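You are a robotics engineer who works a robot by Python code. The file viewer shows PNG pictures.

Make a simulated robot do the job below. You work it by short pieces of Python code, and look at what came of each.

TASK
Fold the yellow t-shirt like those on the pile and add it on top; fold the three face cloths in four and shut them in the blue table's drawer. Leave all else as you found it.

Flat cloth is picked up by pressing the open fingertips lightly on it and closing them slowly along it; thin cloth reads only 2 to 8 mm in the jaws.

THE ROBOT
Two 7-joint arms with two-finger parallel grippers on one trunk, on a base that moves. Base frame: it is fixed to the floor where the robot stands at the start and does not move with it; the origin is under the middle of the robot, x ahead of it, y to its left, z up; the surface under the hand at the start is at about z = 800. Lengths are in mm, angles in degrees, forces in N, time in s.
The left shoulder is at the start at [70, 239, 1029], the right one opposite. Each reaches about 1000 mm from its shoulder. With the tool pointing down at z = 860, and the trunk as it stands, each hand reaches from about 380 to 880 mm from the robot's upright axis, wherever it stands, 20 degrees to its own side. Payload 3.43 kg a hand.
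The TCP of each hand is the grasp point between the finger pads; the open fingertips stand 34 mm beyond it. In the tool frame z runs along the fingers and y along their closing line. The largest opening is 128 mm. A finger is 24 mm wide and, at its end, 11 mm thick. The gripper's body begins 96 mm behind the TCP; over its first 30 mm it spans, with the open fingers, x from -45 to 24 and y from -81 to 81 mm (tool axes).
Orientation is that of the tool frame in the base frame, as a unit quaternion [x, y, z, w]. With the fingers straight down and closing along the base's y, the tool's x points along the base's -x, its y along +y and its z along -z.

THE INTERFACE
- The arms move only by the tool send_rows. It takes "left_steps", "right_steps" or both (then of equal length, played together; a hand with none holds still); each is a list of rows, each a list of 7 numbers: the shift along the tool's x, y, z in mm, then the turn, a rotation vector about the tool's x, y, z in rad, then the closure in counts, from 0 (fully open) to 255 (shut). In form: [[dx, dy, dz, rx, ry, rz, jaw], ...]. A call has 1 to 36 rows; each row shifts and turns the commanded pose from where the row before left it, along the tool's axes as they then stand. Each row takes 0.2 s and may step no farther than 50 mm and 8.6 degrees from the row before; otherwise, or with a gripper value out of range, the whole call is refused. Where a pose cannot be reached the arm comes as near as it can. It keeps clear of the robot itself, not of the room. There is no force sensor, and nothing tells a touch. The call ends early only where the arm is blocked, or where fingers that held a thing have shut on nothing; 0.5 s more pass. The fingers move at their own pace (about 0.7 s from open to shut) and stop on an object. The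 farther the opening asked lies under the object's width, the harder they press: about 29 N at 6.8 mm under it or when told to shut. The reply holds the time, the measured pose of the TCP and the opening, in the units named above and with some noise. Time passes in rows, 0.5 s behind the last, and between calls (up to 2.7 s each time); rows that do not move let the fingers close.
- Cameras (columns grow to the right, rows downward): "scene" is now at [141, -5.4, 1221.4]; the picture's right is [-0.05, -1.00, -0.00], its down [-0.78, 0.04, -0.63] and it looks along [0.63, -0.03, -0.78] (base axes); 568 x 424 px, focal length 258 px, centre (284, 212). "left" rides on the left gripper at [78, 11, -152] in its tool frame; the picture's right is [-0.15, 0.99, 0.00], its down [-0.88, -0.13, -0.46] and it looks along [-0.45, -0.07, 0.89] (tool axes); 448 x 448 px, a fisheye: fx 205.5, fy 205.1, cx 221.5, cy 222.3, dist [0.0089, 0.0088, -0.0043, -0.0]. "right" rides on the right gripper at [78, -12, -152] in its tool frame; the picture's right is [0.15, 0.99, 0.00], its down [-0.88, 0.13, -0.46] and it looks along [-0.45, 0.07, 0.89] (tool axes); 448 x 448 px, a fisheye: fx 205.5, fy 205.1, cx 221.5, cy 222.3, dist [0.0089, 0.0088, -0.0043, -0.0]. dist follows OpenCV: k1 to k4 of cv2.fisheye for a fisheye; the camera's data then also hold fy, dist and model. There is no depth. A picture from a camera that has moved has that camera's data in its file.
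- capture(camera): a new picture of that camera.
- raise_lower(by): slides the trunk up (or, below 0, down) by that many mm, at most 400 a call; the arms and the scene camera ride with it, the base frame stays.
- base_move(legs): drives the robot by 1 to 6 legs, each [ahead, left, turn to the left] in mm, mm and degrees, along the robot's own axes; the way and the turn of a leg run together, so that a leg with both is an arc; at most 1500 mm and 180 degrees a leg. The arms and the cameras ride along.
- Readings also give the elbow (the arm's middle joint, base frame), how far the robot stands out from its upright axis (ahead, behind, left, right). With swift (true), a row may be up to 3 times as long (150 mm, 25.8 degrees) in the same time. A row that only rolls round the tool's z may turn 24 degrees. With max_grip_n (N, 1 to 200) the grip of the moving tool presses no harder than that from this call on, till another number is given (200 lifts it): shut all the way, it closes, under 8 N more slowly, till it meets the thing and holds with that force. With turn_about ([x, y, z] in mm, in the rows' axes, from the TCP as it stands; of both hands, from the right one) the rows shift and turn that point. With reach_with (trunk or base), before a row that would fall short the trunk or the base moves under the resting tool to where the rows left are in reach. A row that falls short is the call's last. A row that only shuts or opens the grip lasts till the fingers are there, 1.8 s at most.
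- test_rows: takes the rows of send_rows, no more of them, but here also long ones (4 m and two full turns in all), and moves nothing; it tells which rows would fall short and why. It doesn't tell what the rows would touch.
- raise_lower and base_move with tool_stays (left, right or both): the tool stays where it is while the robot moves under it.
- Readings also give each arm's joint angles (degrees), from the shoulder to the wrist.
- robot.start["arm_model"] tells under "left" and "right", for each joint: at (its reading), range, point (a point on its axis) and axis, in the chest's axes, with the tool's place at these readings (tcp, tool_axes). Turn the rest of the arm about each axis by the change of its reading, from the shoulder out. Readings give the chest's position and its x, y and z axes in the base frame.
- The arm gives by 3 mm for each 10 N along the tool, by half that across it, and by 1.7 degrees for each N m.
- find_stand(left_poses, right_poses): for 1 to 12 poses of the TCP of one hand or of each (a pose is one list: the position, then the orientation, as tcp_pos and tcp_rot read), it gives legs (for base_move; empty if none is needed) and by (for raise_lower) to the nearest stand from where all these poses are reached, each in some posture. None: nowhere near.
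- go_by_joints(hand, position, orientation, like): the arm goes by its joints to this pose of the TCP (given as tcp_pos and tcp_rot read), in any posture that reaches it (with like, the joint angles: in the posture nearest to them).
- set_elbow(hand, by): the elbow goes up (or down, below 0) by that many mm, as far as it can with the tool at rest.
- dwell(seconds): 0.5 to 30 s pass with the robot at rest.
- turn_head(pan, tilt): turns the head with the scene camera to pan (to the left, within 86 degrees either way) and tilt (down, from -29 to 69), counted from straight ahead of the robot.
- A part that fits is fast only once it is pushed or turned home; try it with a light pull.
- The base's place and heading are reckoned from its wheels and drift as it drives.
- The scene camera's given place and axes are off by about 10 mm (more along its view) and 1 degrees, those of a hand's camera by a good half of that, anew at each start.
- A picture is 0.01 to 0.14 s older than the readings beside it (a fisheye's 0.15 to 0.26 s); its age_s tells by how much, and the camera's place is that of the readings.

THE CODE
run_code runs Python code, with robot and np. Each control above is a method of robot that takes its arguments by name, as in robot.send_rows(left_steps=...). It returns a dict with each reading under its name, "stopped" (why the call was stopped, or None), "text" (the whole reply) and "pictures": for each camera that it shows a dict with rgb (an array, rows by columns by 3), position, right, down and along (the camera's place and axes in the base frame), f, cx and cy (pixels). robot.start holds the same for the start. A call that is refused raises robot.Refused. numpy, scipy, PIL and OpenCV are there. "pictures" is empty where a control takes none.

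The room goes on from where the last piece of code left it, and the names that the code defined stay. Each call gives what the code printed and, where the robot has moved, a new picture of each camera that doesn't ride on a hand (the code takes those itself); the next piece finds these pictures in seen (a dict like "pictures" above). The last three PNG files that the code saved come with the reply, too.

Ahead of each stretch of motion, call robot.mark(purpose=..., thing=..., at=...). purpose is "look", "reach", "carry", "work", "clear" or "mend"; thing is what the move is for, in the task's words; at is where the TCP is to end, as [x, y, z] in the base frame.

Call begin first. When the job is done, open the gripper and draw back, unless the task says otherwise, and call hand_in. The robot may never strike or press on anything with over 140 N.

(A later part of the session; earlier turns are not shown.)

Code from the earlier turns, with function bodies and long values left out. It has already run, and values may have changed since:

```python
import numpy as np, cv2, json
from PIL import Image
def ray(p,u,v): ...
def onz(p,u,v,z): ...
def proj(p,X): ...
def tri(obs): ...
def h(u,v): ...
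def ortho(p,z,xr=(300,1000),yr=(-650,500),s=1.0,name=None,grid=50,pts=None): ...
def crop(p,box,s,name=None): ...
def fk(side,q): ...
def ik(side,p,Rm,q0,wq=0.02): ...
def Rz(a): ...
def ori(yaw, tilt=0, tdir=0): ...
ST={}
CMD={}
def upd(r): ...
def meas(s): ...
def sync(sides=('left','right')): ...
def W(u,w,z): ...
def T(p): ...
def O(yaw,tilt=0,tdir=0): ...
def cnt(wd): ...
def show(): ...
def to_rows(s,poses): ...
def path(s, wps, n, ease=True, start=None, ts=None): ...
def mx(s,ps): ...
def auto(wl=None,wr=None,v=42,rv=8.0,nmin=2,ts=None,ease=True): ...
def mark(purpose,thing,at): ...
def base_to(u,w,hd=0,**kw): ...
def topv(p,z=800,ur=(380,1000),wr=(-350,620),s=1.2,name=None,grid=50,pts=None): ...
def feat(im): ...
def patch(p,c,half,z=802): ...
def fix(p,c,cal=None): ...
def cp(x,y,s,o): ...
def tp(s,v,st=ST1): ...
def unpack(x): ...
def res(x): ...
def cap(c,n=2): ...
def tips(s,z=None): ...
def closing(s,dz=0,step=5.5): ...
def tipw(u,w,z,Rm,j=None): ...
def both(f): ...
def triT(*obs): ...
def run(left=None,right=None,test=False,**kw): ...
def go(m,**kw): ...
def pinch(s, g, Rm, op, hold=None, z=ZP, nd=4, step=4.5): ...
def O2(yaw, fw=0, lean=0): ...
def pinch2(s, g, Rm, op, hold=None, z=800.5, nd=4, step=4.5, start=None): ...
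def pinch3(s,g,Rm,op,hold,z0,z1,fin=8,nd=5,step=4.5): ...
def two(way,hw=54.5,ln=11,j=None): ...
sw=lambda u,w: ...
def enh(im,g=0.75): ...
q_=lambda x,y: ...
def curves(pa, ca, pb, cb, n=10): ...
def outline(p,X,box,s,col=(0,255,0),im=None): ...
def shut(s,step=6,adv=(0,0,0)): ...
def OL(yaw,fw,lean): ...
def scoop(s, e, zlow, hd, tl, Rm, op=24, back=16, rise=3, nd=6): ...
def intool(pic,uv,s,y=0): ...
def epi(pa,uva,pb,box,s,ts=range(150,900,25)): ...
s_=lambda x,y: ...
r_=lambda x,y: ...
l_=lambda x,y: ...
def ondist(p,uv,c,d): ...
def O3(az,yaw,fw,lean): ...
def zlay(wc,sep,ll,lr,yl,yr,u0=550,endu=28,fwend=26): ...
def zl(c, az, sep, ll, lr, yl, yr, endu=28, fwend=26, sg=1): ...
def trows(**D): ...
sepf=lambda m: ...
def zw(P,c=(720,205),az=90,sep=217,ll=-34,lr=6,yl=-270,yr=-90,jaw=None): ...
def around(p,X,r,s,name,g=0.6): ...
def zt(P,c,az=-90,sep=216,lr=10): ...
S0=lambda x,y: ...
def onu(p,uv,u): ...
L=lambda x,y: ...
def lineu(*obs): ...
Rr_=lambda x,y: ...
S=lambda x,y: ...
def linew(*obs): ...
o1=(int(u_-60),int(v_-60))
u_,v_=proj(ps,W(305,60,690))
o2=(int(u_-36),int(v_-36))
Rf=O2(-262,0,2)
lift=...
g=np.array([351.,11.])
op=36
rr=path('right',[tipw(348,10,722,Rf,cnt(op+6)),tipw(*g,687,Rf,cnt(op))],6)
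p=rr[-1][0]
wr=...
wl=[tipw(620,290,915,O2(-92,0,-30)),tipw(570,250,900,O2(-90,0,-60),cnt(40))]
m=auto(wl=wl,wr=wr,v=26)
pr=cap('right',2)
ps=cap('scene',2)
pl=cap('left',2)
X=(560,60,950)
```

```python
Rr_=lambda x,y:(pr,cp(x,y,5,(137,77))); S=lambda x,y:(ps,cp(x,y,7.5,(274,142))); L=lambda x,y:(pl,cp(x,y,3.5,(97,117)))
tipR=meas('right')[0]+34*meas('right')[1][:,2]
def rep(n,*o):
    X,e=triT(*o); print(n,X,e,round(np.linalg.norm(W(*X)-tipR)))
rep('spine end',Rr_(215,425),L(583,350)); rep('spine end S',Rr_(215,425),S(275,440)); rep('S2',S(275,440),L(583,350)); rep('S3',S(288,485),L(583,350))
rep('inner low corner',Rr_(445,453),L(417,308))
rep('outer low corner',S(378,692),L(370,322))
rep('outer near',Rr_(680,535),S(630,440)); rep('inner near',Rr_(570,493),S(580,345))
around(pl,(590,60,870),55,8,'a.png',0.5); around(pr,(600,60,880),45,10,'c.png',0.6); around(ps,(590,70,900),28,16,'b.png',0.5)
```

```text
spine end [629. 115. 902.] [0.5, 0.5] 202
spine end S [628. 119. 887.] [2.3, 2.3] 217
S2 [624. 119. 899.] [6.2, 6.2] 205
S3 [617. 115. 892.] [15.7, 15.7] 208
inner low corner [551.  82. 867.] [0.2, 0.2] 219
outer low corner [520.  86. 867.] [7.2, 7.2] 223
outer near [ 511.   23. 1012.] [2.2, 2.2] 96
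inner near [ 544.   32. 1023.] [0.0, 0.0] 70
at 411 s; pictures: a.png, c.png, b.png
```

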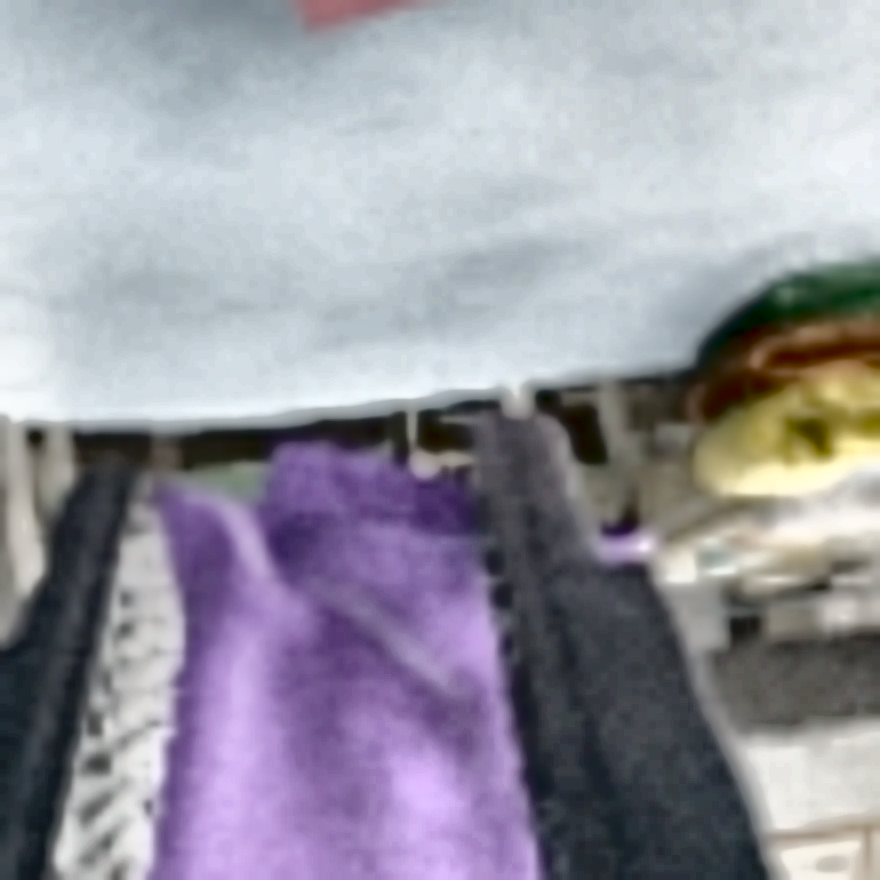

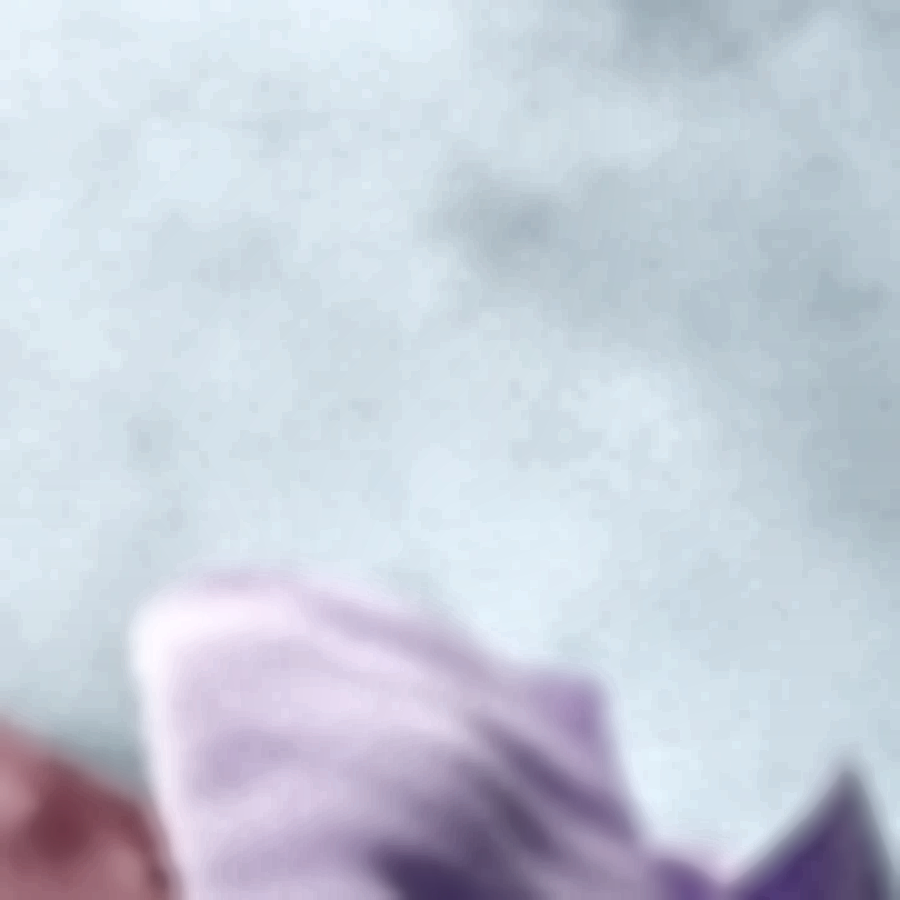

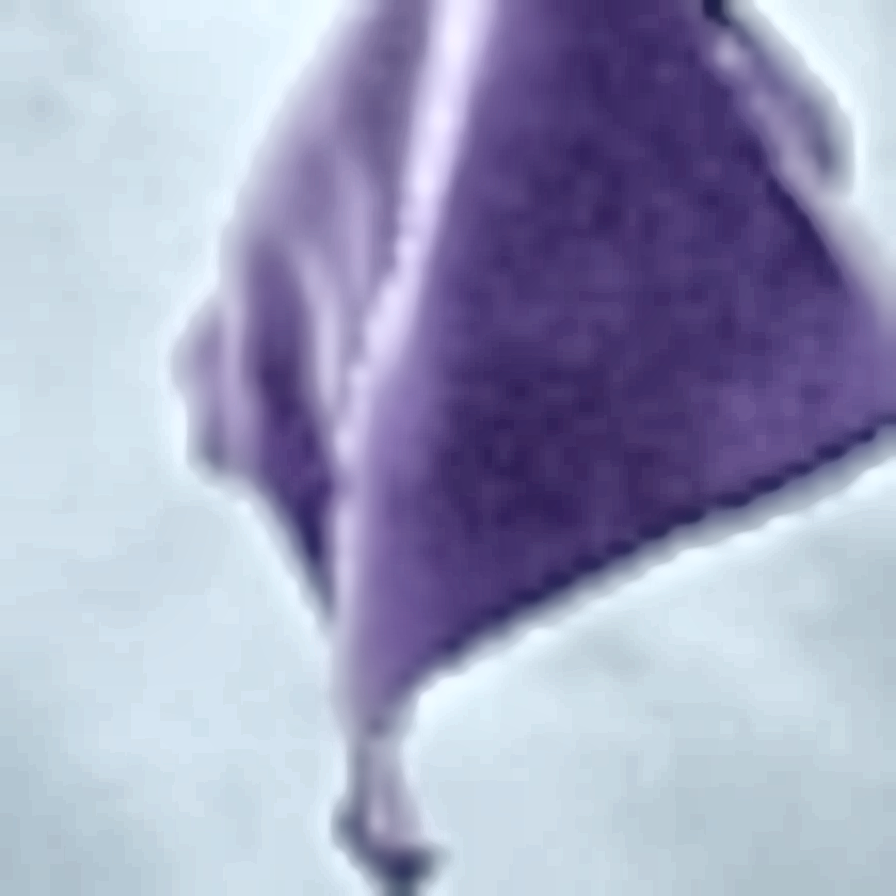

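```python
p0,R0=CMD['right']; tip=p0+34*R0[:,2]
n=16; x=np.arange(1,n+1)/n; s=10*x**3-15*x**4+6*x**5
rowsR=[(tip-34*(Rz(60*a)@R0)[:,2],Rz(60*a)@R0,255) for a in s]
rowsL=path('left',[tipw(550,225,905,O2(-90,0,-62),cnt(44))],10)
mark('mend','purple face cloth: turn the fold end to the left hand',rowsR[-1][0])
go(dict(left=rowsL,right=rowsR)); show()
upd(robot.dwell(seconds=4))
q=cap('right',1); upd(robot.dwell(seconds=.5))
pr=cap('right',1); ps=cap('scene',2); pl=cap('left',2)
X=(550,120,900)
o_r=around(pr,X,70,6.4,'c.png',0.6); o_s=around(ps,X,45,10,'b.png',0.6); o_l=around(pl,X,70,6.4,'a.png',0.6); print(o_r,o_s,o_l)
pm=lambda p:(lambda a:(a[...,2]>a[...,1]+25)&(a[...,0]>a[...,1]+8))(p['rgb'].astype(int))
print((pm(q)^pm(pr)).sum(),pm(pr).sum())
```

```text
left uwz [550.4 255.3 920.9] cmd [550. 255. 921.] w 45.1 q [28, 19, -25, 92, 83, -79, -60]
right uwz [ 563.7   59.3 1118.5] cmd [ 562.6   58.5 1118.9] w 2.7 q [91, 35, -82, 97, -83, 98, 64]
t 414.6 base [-44. 224.] -21.8 chest z 1295.6
(124, 90) (267, 171) (155, 144)
475 2561
at 419 s; pictures: scene, c.png, b.png, a.png
```

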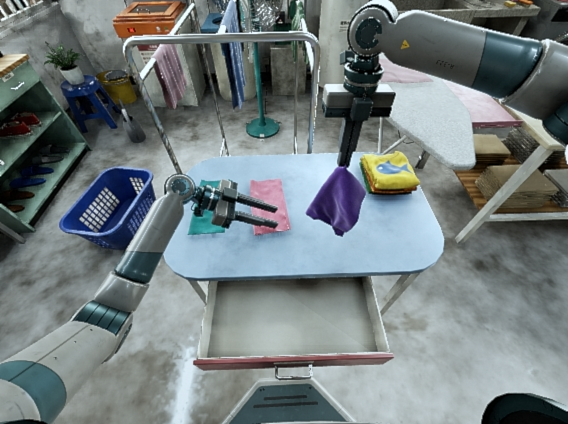

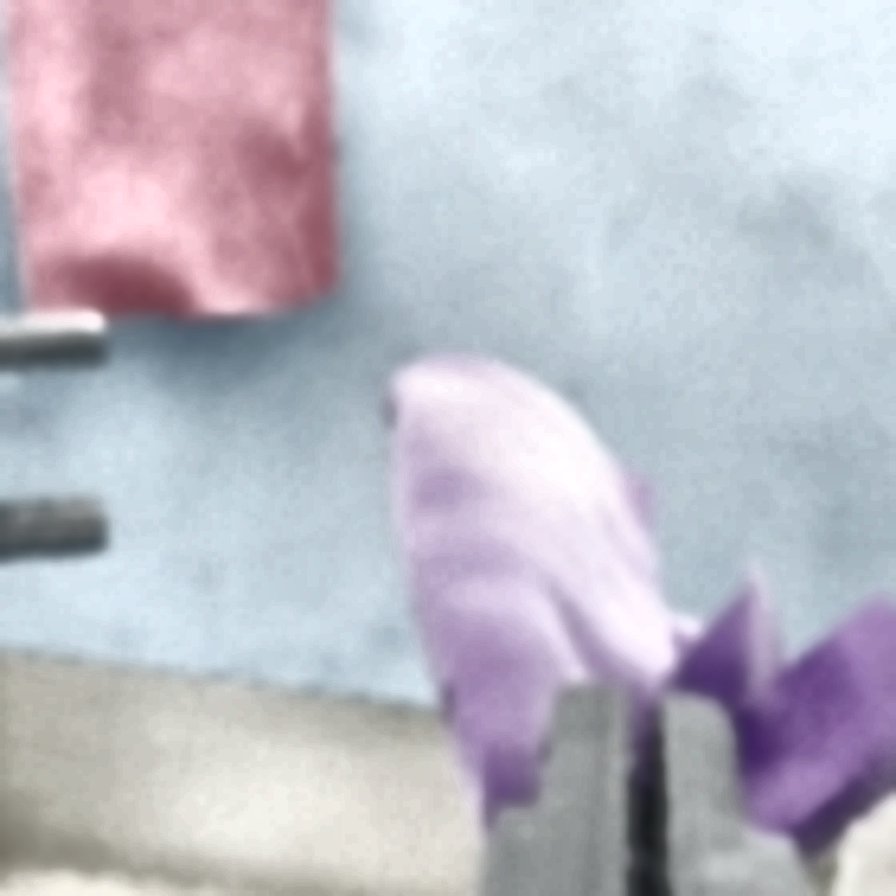

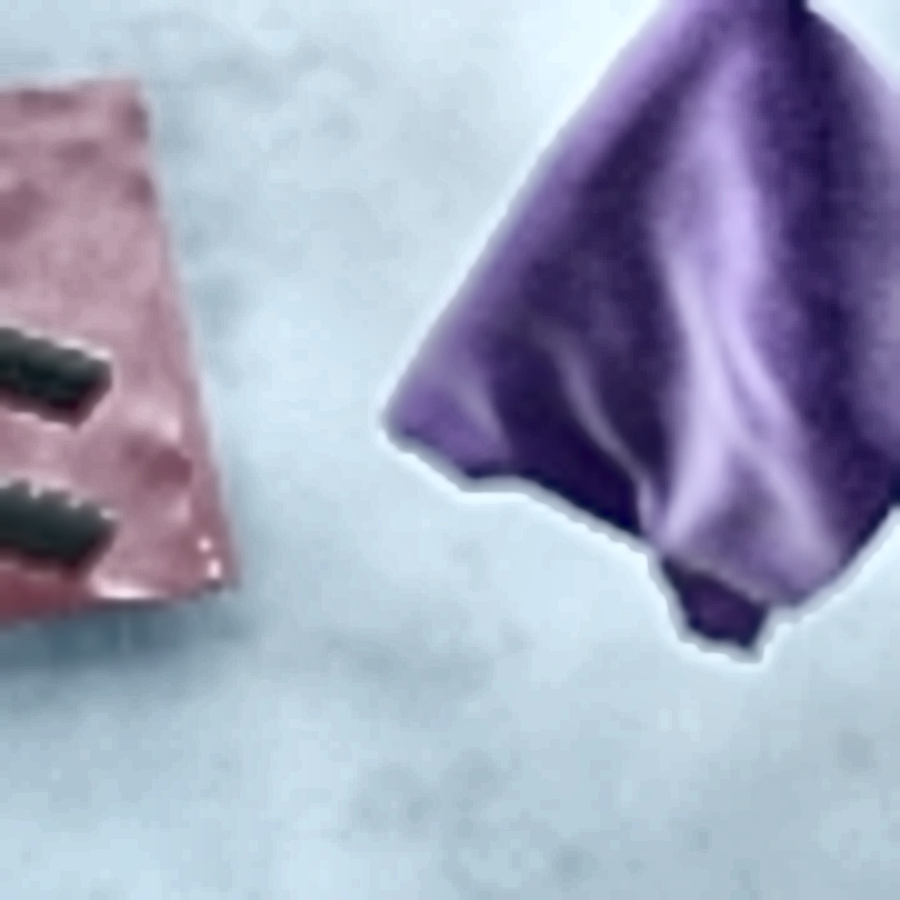

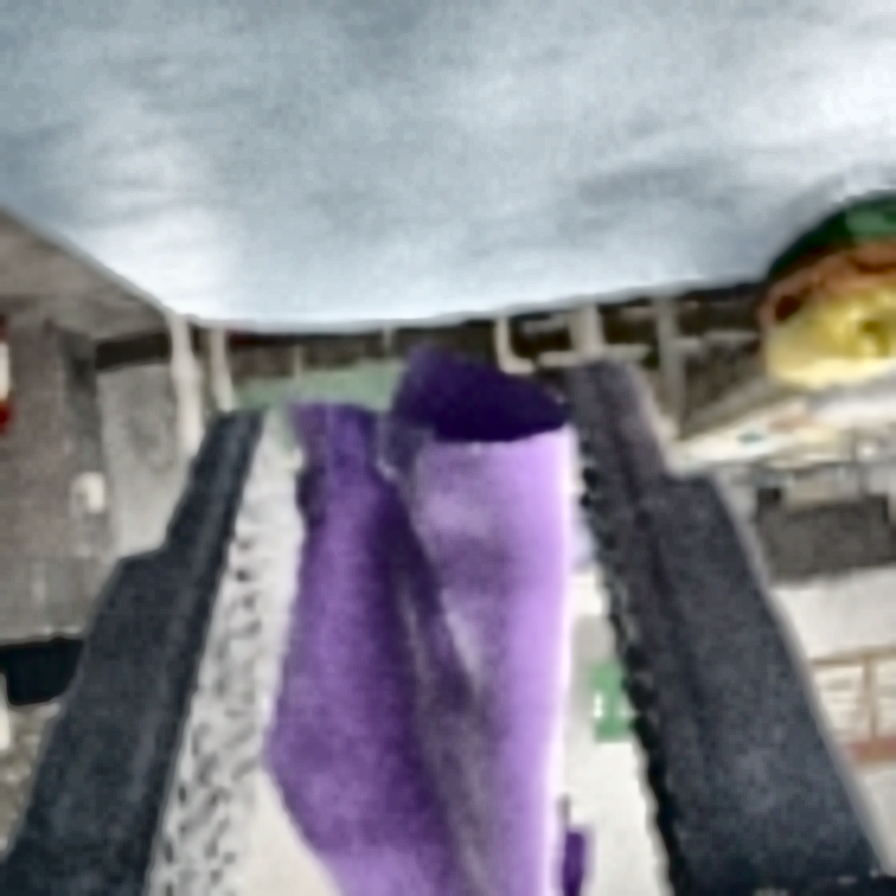

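```python
Rr_=lambda x,y:(pr,cp(x,y,6.4,o_r)); S=lambda x,y:(ps,cp(x,y,10,o_s)); L=lambda x,y:(pl,cp(x,y,6.4,o_l))
tipR=meas('right')[0]+34*meas('right')[1][:,2]
rep('apex',S(386,422),Rr_(392,385)); 
for x in(470,510,550): rep('apex L%d'%x,S(386,422),L(x,440))
rep('near side',S(465,485),L(425,440)); rep('far side',Rr_(470,355),L(573,425))
rep('inner low',S(755,655),L(420,348)); rep('inner low',S(690,635),L(420,348)); rep('inner low R',Rr_(650,485),L(420,348))
rep('outer low',S(800,603),L(285,402)); rep('kink',S(655,550),L(380,410))
ims=[]
for i in range(3):
    upd(robot.dwell(seconds=0.5)); q=cap('left',1); ims.append(np.asarray(crop(q,(185,180,265,260),4)))
Image.fromarray(np.hstack(ims)).save('a.png')
```

```text
apex [567. 140. 898.] [0.1, 0.1] 203
apex L470 [558. 141. 902.] [4.5, 4.5] 200
apex L510 [563. 140. 901.] [0.6, 0.6] 200
apex L550 [569. 140. 900.] [3.2, 3.2] 201
near side [543. 119. 896.] [0.2, 0.2] 198
far side [578. 119. 898.] [0.2, 0.2] 196
inner low [526.  29. 853.] [15.3, 15.3] 236
inner low [529.  49. 857.] [13.1, 13.1] 230
inner low R [540.  65. 867.] [1.4, 1.4] 219
outer low [501.  27. 877.] [7.7, 7.7] 219
kink [527.  64. 882.] [0.3, 0.3] 206
at 421 s; pictures: scene, a.png
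```

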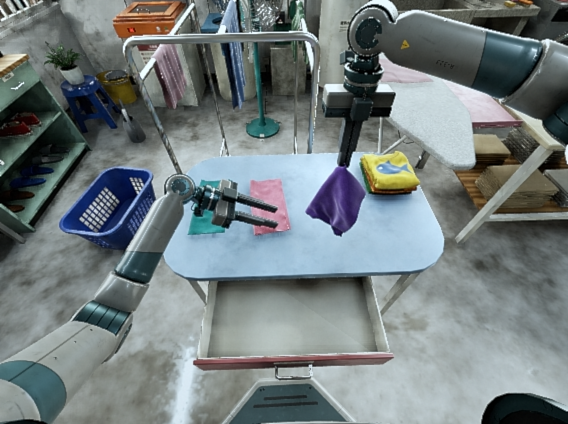

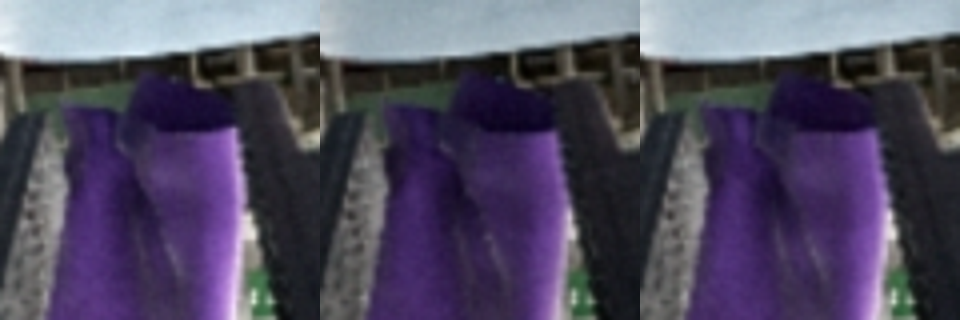

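```python
Rl=O3(22,-90,0,-68); dz=T(Rl[:,2]); g=np.array([558.5,121.5,906.])
mark('mend','purple face cloth: other end of its first fold',tipw(*g,Rl)[0])
a=path('left',[tipw(*(g-45*dz),Rl,cnt(56)),tipw(*g,Rl,cnt(56))],9); p=a[-1][0]
a+=[(p,Rl,cnt(w_)) for w_ in(47,39,31,23,16,9,0)]
go(dict(left=a)); show()
pr=cap('right',2); ps=cap('scene',2); pl=cap('left',2)
around(pr,X,70,6.4,'c.png',0.6); around(ps,X,45,10,'b.png',0.6); around(pl,X,70,6.4,'a.png',0.6)
```

```text
left uwz [546.4 149.9 918.6] cmd [546.7 150.7 918.7] w 2.7 q [17, 8, -26, 102, 57, -59, -41]
right uwz [ 564.    59.5 1118.6] cmd [ 562.6   58.5 1118.9] w 2.7 q [91, 35, -82, 97, -83, 98, 64]
t 425.8 base [-44. 224.] -21.8 chest z 1298.7
at 426 s; pictures: scene, c.png, b.png, a.png
```

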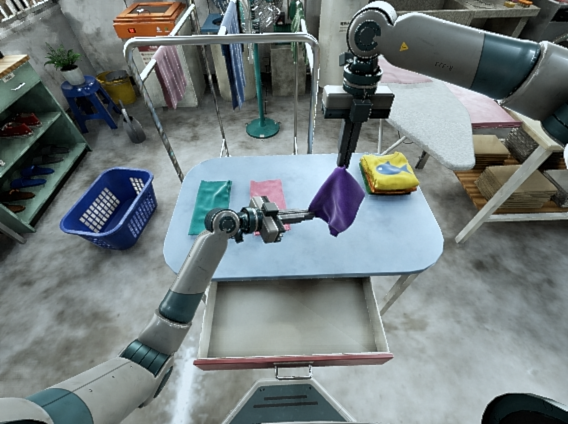

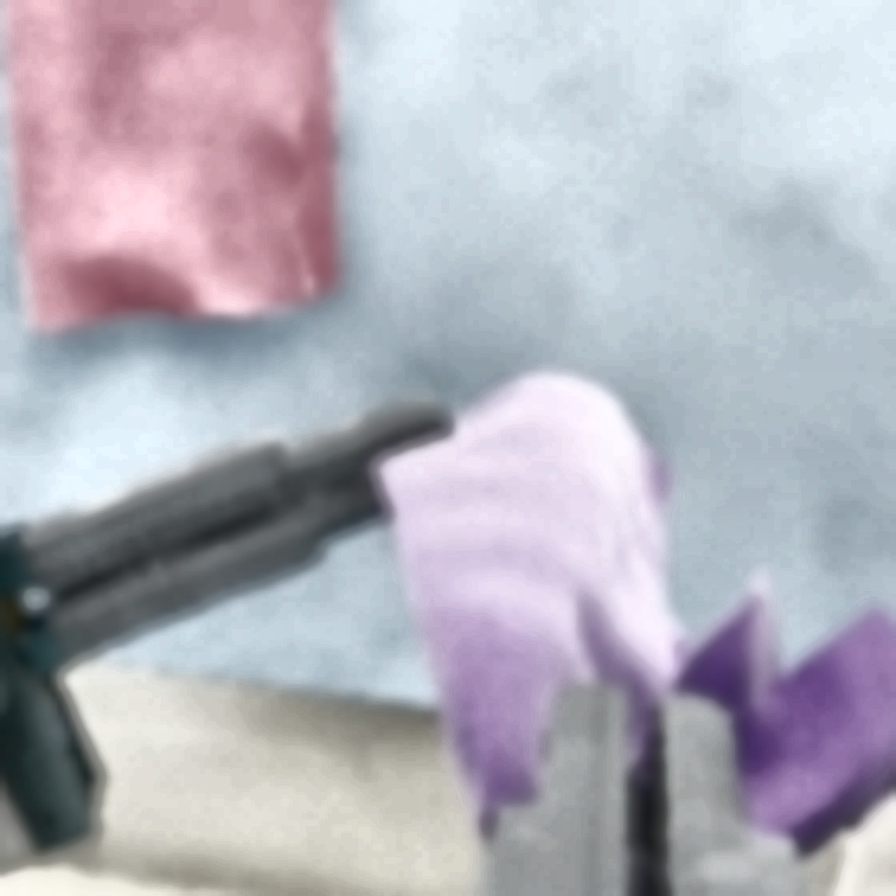

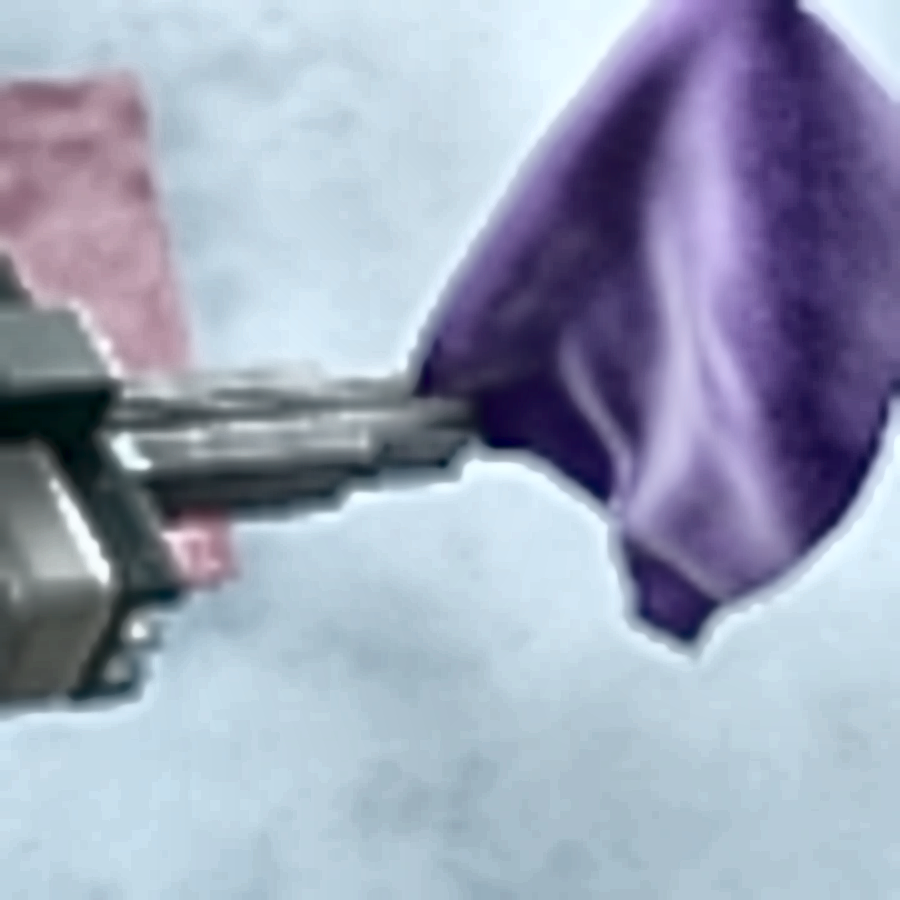

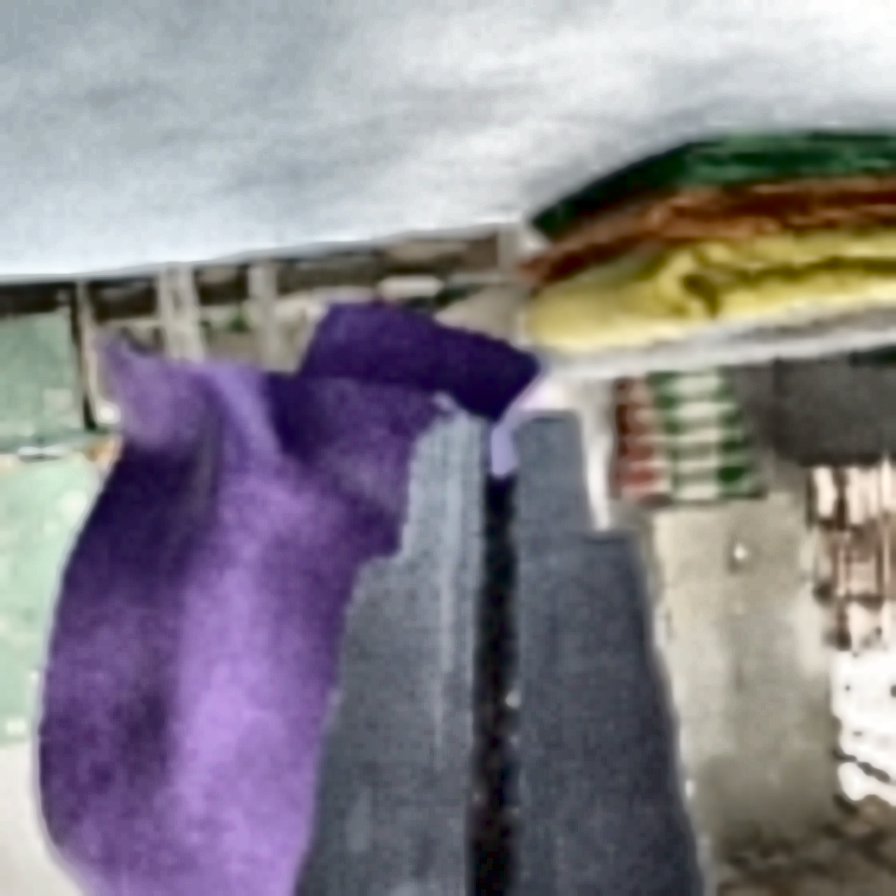

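```python
def sp(P,wc=32,sep=217): return dict(wl=[tipw(u,wc+sep/2,z,O2(-90,fw,-12)) for u,z,fw in P],wr=[tipw(u,wc-sep/2,z,O2(-268,fw,12)) for u,z,fw in P])
k=sp([(480,965,0)])
k['wl']=[tipw(522,138,945,O3(10,-90,0,-42))]+k['wl']; k['wr']=[tipw(522,-22,1045,O2(-228,0,8))]+k['wr']
k2=sp([(400,940,-5),(385,870,-10),(450,850,-20),(520,832,-26),(552,814,-28)])
m=auto(**k,v=26,ts=[1,2]); print(sepf(m))
print(trows(left=m['left']+path('left',k2['wl'],20,start=m['left'][-1]),right=m['right']+path('right',k2['wr'],20,start=m['right'][-1])))
mark('mend','purple face cloth: stretch its first fold',m['right'][-1][0])
go(m); show()
upd(robot.dwell(seconds=1))
pr=cap('right',2); ps=cap('scene',4); pl=cap('left',2)
X=(480,32,900)
around(pr,X,120,3.7,'c.png',0.6); o_s=around(ps,X,65,7,'b.png',0.6); around(pl,X,120,3.7,'a.png',0.6)
```

```text
[188. 186. 184. 183. 183. 184. 187. 191. 195. 199. 203. 208. 213. 216.
 217.]
OK
left uwz [479.9 146.9 998.1] cmd [480.  147.6 998.3] w 2.7 q [59, 8, -62, 104, 64, -105, -8]
right uwz [481.2 -83.4 998. ] cmd [480.  -83.6 998.3] w 2.7 q [77, 62, -84, 116, -91, 78, 140]
t 430.2 base [-44. 224.] -21.8 chest z 1297.9
at 431 s; pictures: scene, c.png, b.png, a.png
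```

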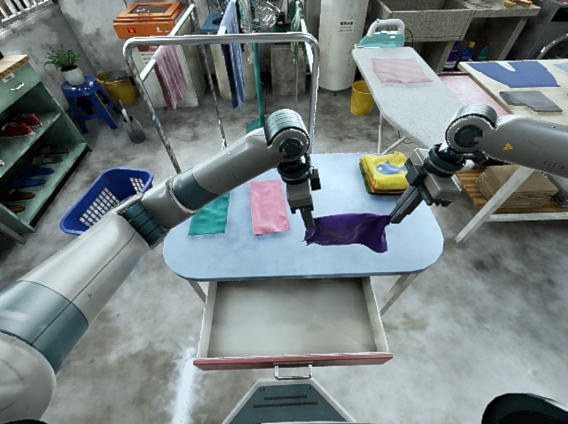

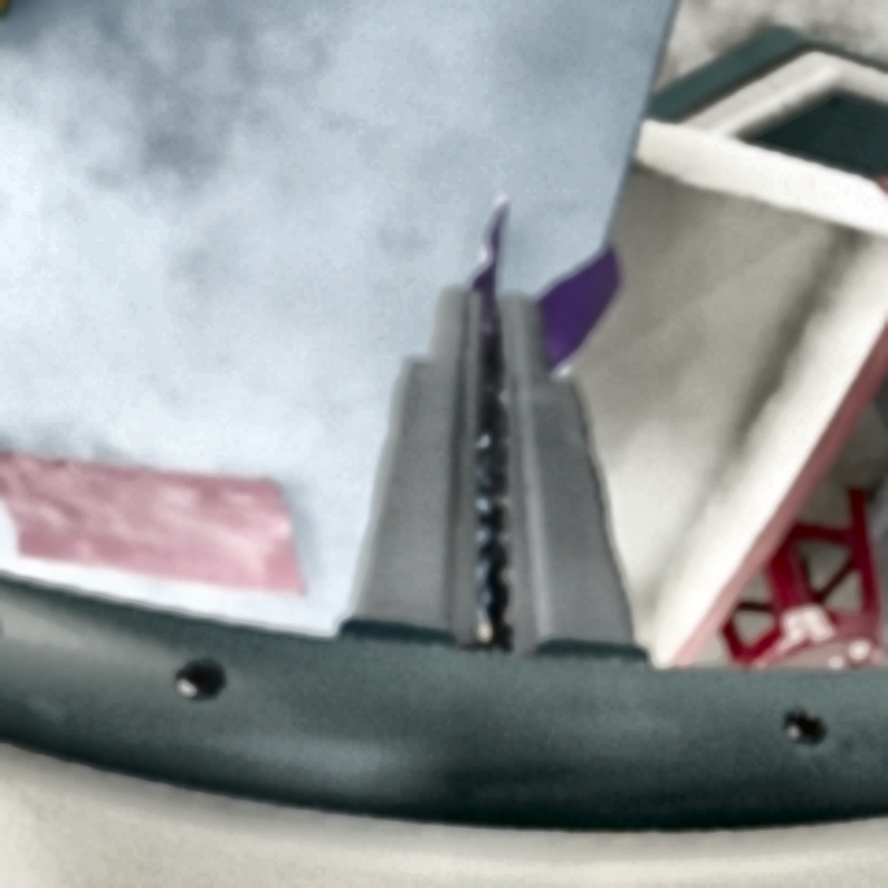

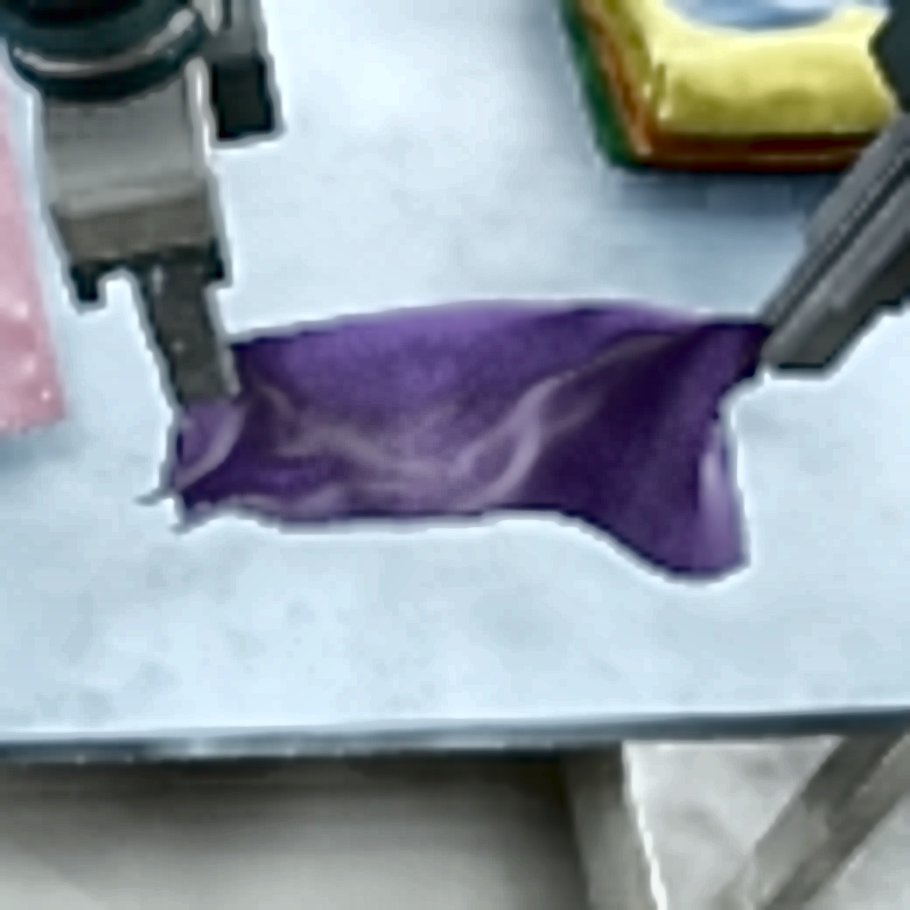

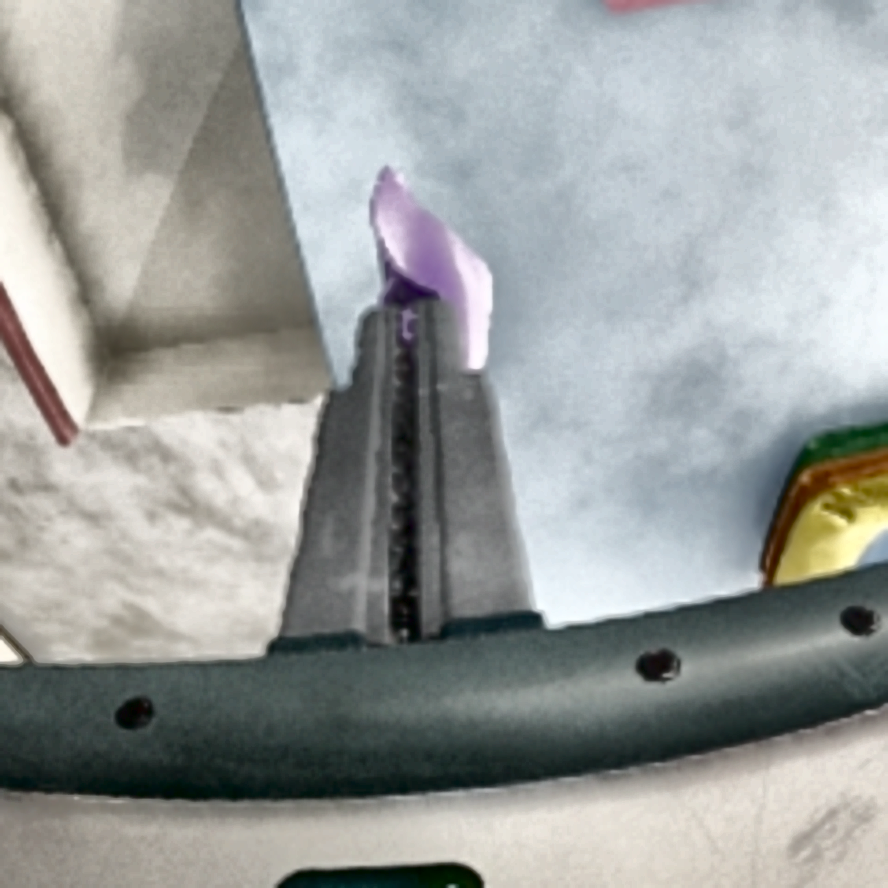

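```python
k2=sp([(405,945,-5),(388,872,-10),(450,848,-20),(520,830,-26),(556,815,-28)],sep=223)
m=auto(**k2,v=22)
mark('mend','purple face cloth: lay the strip flat',m['right'][-1][0])
go(m); show()
pr=cap('right',2); ps=cap('scene',4); pl=cap('left',2)
topv(ps,804,(410,620),(-130,190),2.9,'b.png'); topv(pl,804,(410,620),(-130,190),2.9,'a.png'); topv(pr,804,(410,620),(-130,190),2.9,'c.png')
```

```text
left uwz [572.4 150.4 843.8] cmd [571.6 150.6 844.4] w 2.7 q [63, -5, -71, 38, 84, -95, -47]
right uwz [572.6 -85.7 844.6] cmd [571.6 -86.6 844.4] w 2.7 q [69, 35, -89, 57, -77, 92, 112]
t 436.7 base [-44. 224.] -21.8 chest z 1298.3
at 437 s; pictures: scene, b.png, a.png, c.png
```

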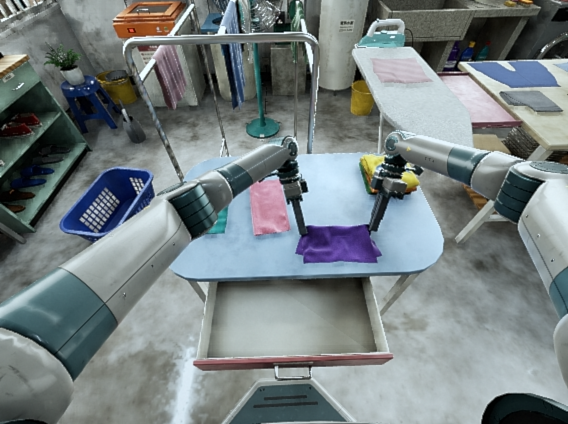

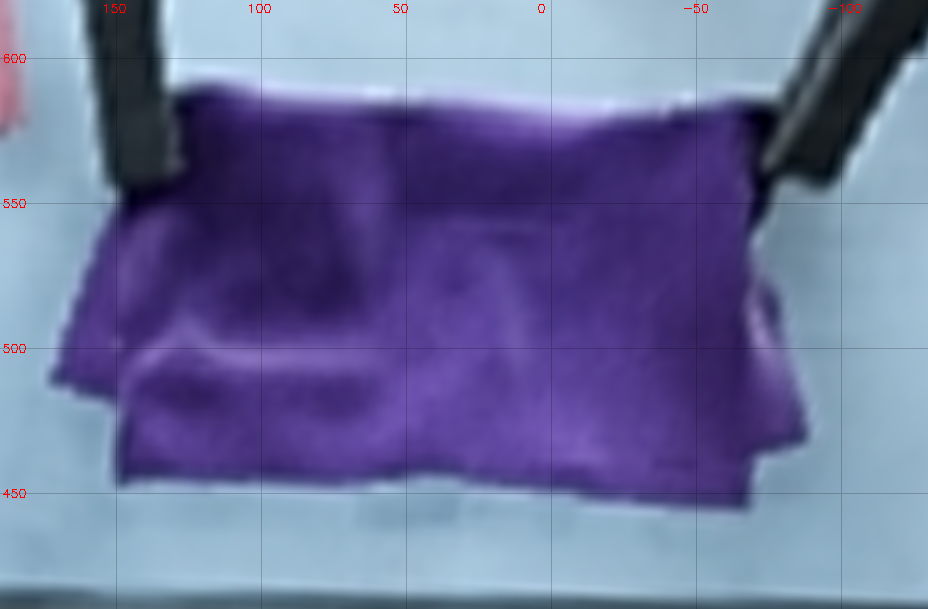

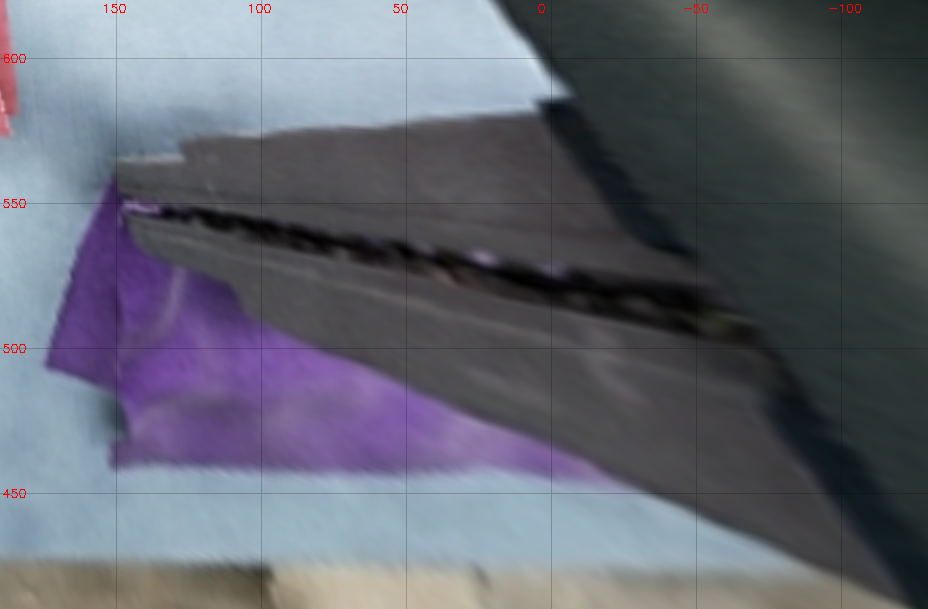

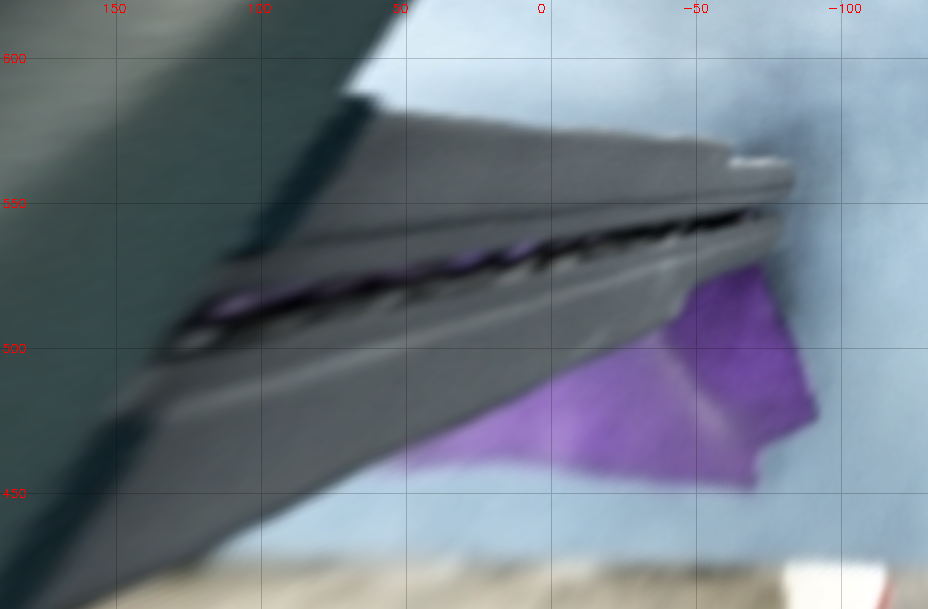

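```python
P=[(545,870,-18,0),(500,935,-8,0),(405,942,-5,0),(388,872,-10,4),(445,848,-20,10),(478,828,-26,16),(497,815,-28,20)]
wl=[tipw(u,143,z,O2(-90,fw,-12)) for u,z,fw,d in P]; wr=[tipw(u+d,-79,z,O2(-268,fw,12)) for u,z,fw,d in P]
m=auto(wl=wl,wr=wr,v=30); print(len(m['left']),trows(**m))
for fw,ln in[(65,-20),(55,-22)]:
    Rg=O2(-90,fw,ln); dz=T(Rg[:,2]); g=np.array([410,141,795.])
    w2=[tipw(510,175,860,O2(-90,-15,-15)),tipw(420,185,870,O2(-90,25,-20)),tipw(*(g-55*dz),Rg),tipw(*g,Rg)]
    w3=[tipw(440,170,900,O2(-90,35,-15)),tipw(540,230,1120,O2(-90,5,-8))]
    l=m['left'][::2]+path('left',w2,14,start=m['left'][-1]); l+=path('left',w3,10,start=l[-1])
    print(fw,trows(left=l,right=m['right'][::2]))
```

```text
23 OK
65 OK
55 OK
at 437 s; pictures: scene
```

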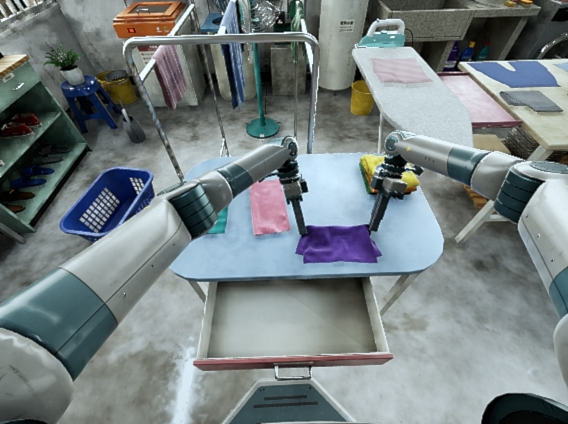

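```python
mark('mend','purple face cloth: a true corner over the table edge',m['left'][-1][0])
go(m); show()
pr=cap('right',2); ps=cap('scene',5); pl=cap('left',3)
topv(ps,800,(360,570),(-130,190),2.9,'b.png'); topv(pl,800,(360,520),(60,220),5,'a.png',grid=20); topv(pr,800,(360,570),(-130,190),2.9,'c.png')
```

```text
left uwz [512.4 150.1 844.3] cmd [512.6 150.1 844.4] w 2.7 q [59, 3, -73, 62, 85, -93, -32]
right uwz [533.2 -85.5 845. ] cmd [532.6 -86.1 844.4] w 2.9 q [69, 40, -91, 69, -76, 89, 118]
t 441.9 base [-44. 224.] -21.8 chest z 1297.7
at 442 s; pictures: scene, b.png, a.png, c.png
```

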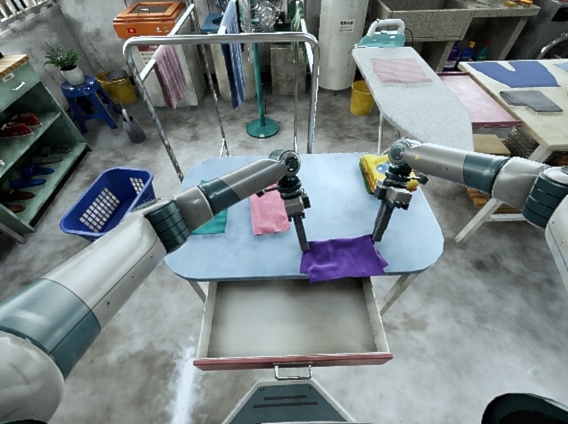

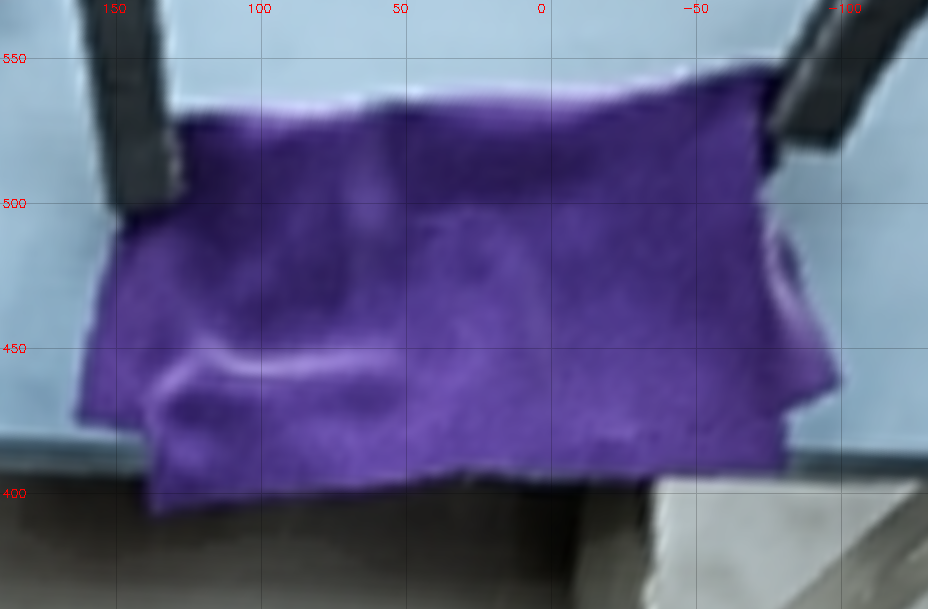

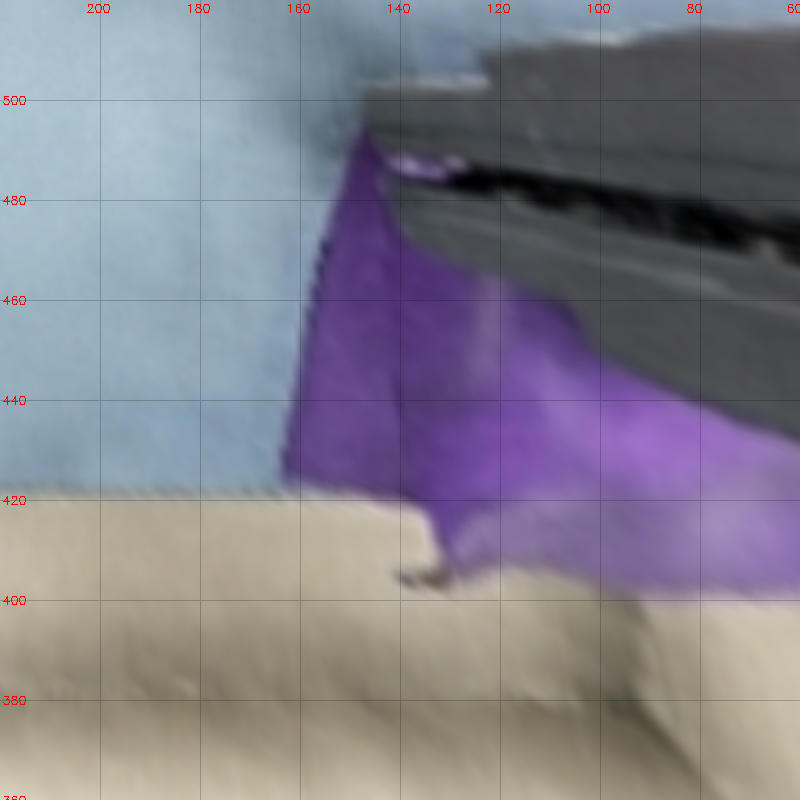

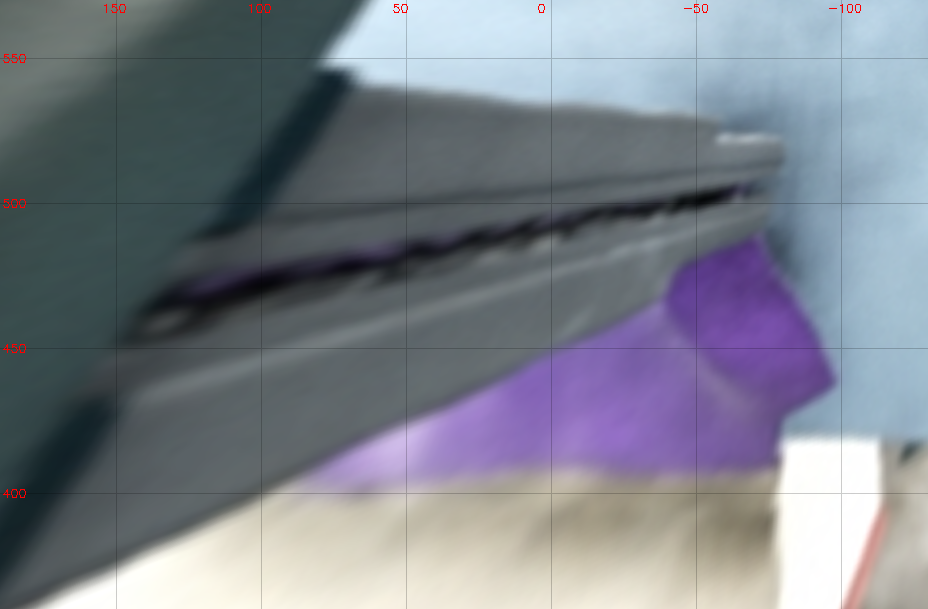

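```python
p,Rm=CMD['left']
Rg=O2(-90,62,-16); dz=T(Rg[:,2]); g=np.array([410,127,795.])
a=[(p+W(0,0,1),Rm,cnt(12)),(p+W(0,0,3),Rm,cnt(20))]
a+=path('left',[tipw(512,152,852,O2(-90,-22,-13),cnt(24)),tipw(430,165,872,O2(-90,22,-16)),tipw(*(g-50*dz),Rg,cnt(36))],17,start=a[-1])
print(mx('left',a))
mark('reach','purple face cloth corner',tipw(*g,Rg)[0])
go(dict(left=a)); show()
pr=cap('right',3); ps=cap('scene',5); pl=cap('left',4)
X=(405,130,795)
o_l=around(pl,X,55,8,'a.png',0.6); o_s=around(ps,X,25,18,'b.png',0.6)
```

```text
(np.float64(23.406172368210708), np.float64(6.303979461341774))
left uwz [338.7 149.9 831.8] cmd [338.7 150.2 832.9] w 34.9 q [40, 11, -115, 119, -32, -101, 13]
right uwz [533.6 -85.2 844.8] cmd [532.6 -86.1 844.4] w 2.9 q [69, 40, -91, 69, -76, 89, 117]
t 446.9 base [-44. 224.] -21.8 chest z 1298.3
at 447 s; pictures: scene, a.png, b.png
```

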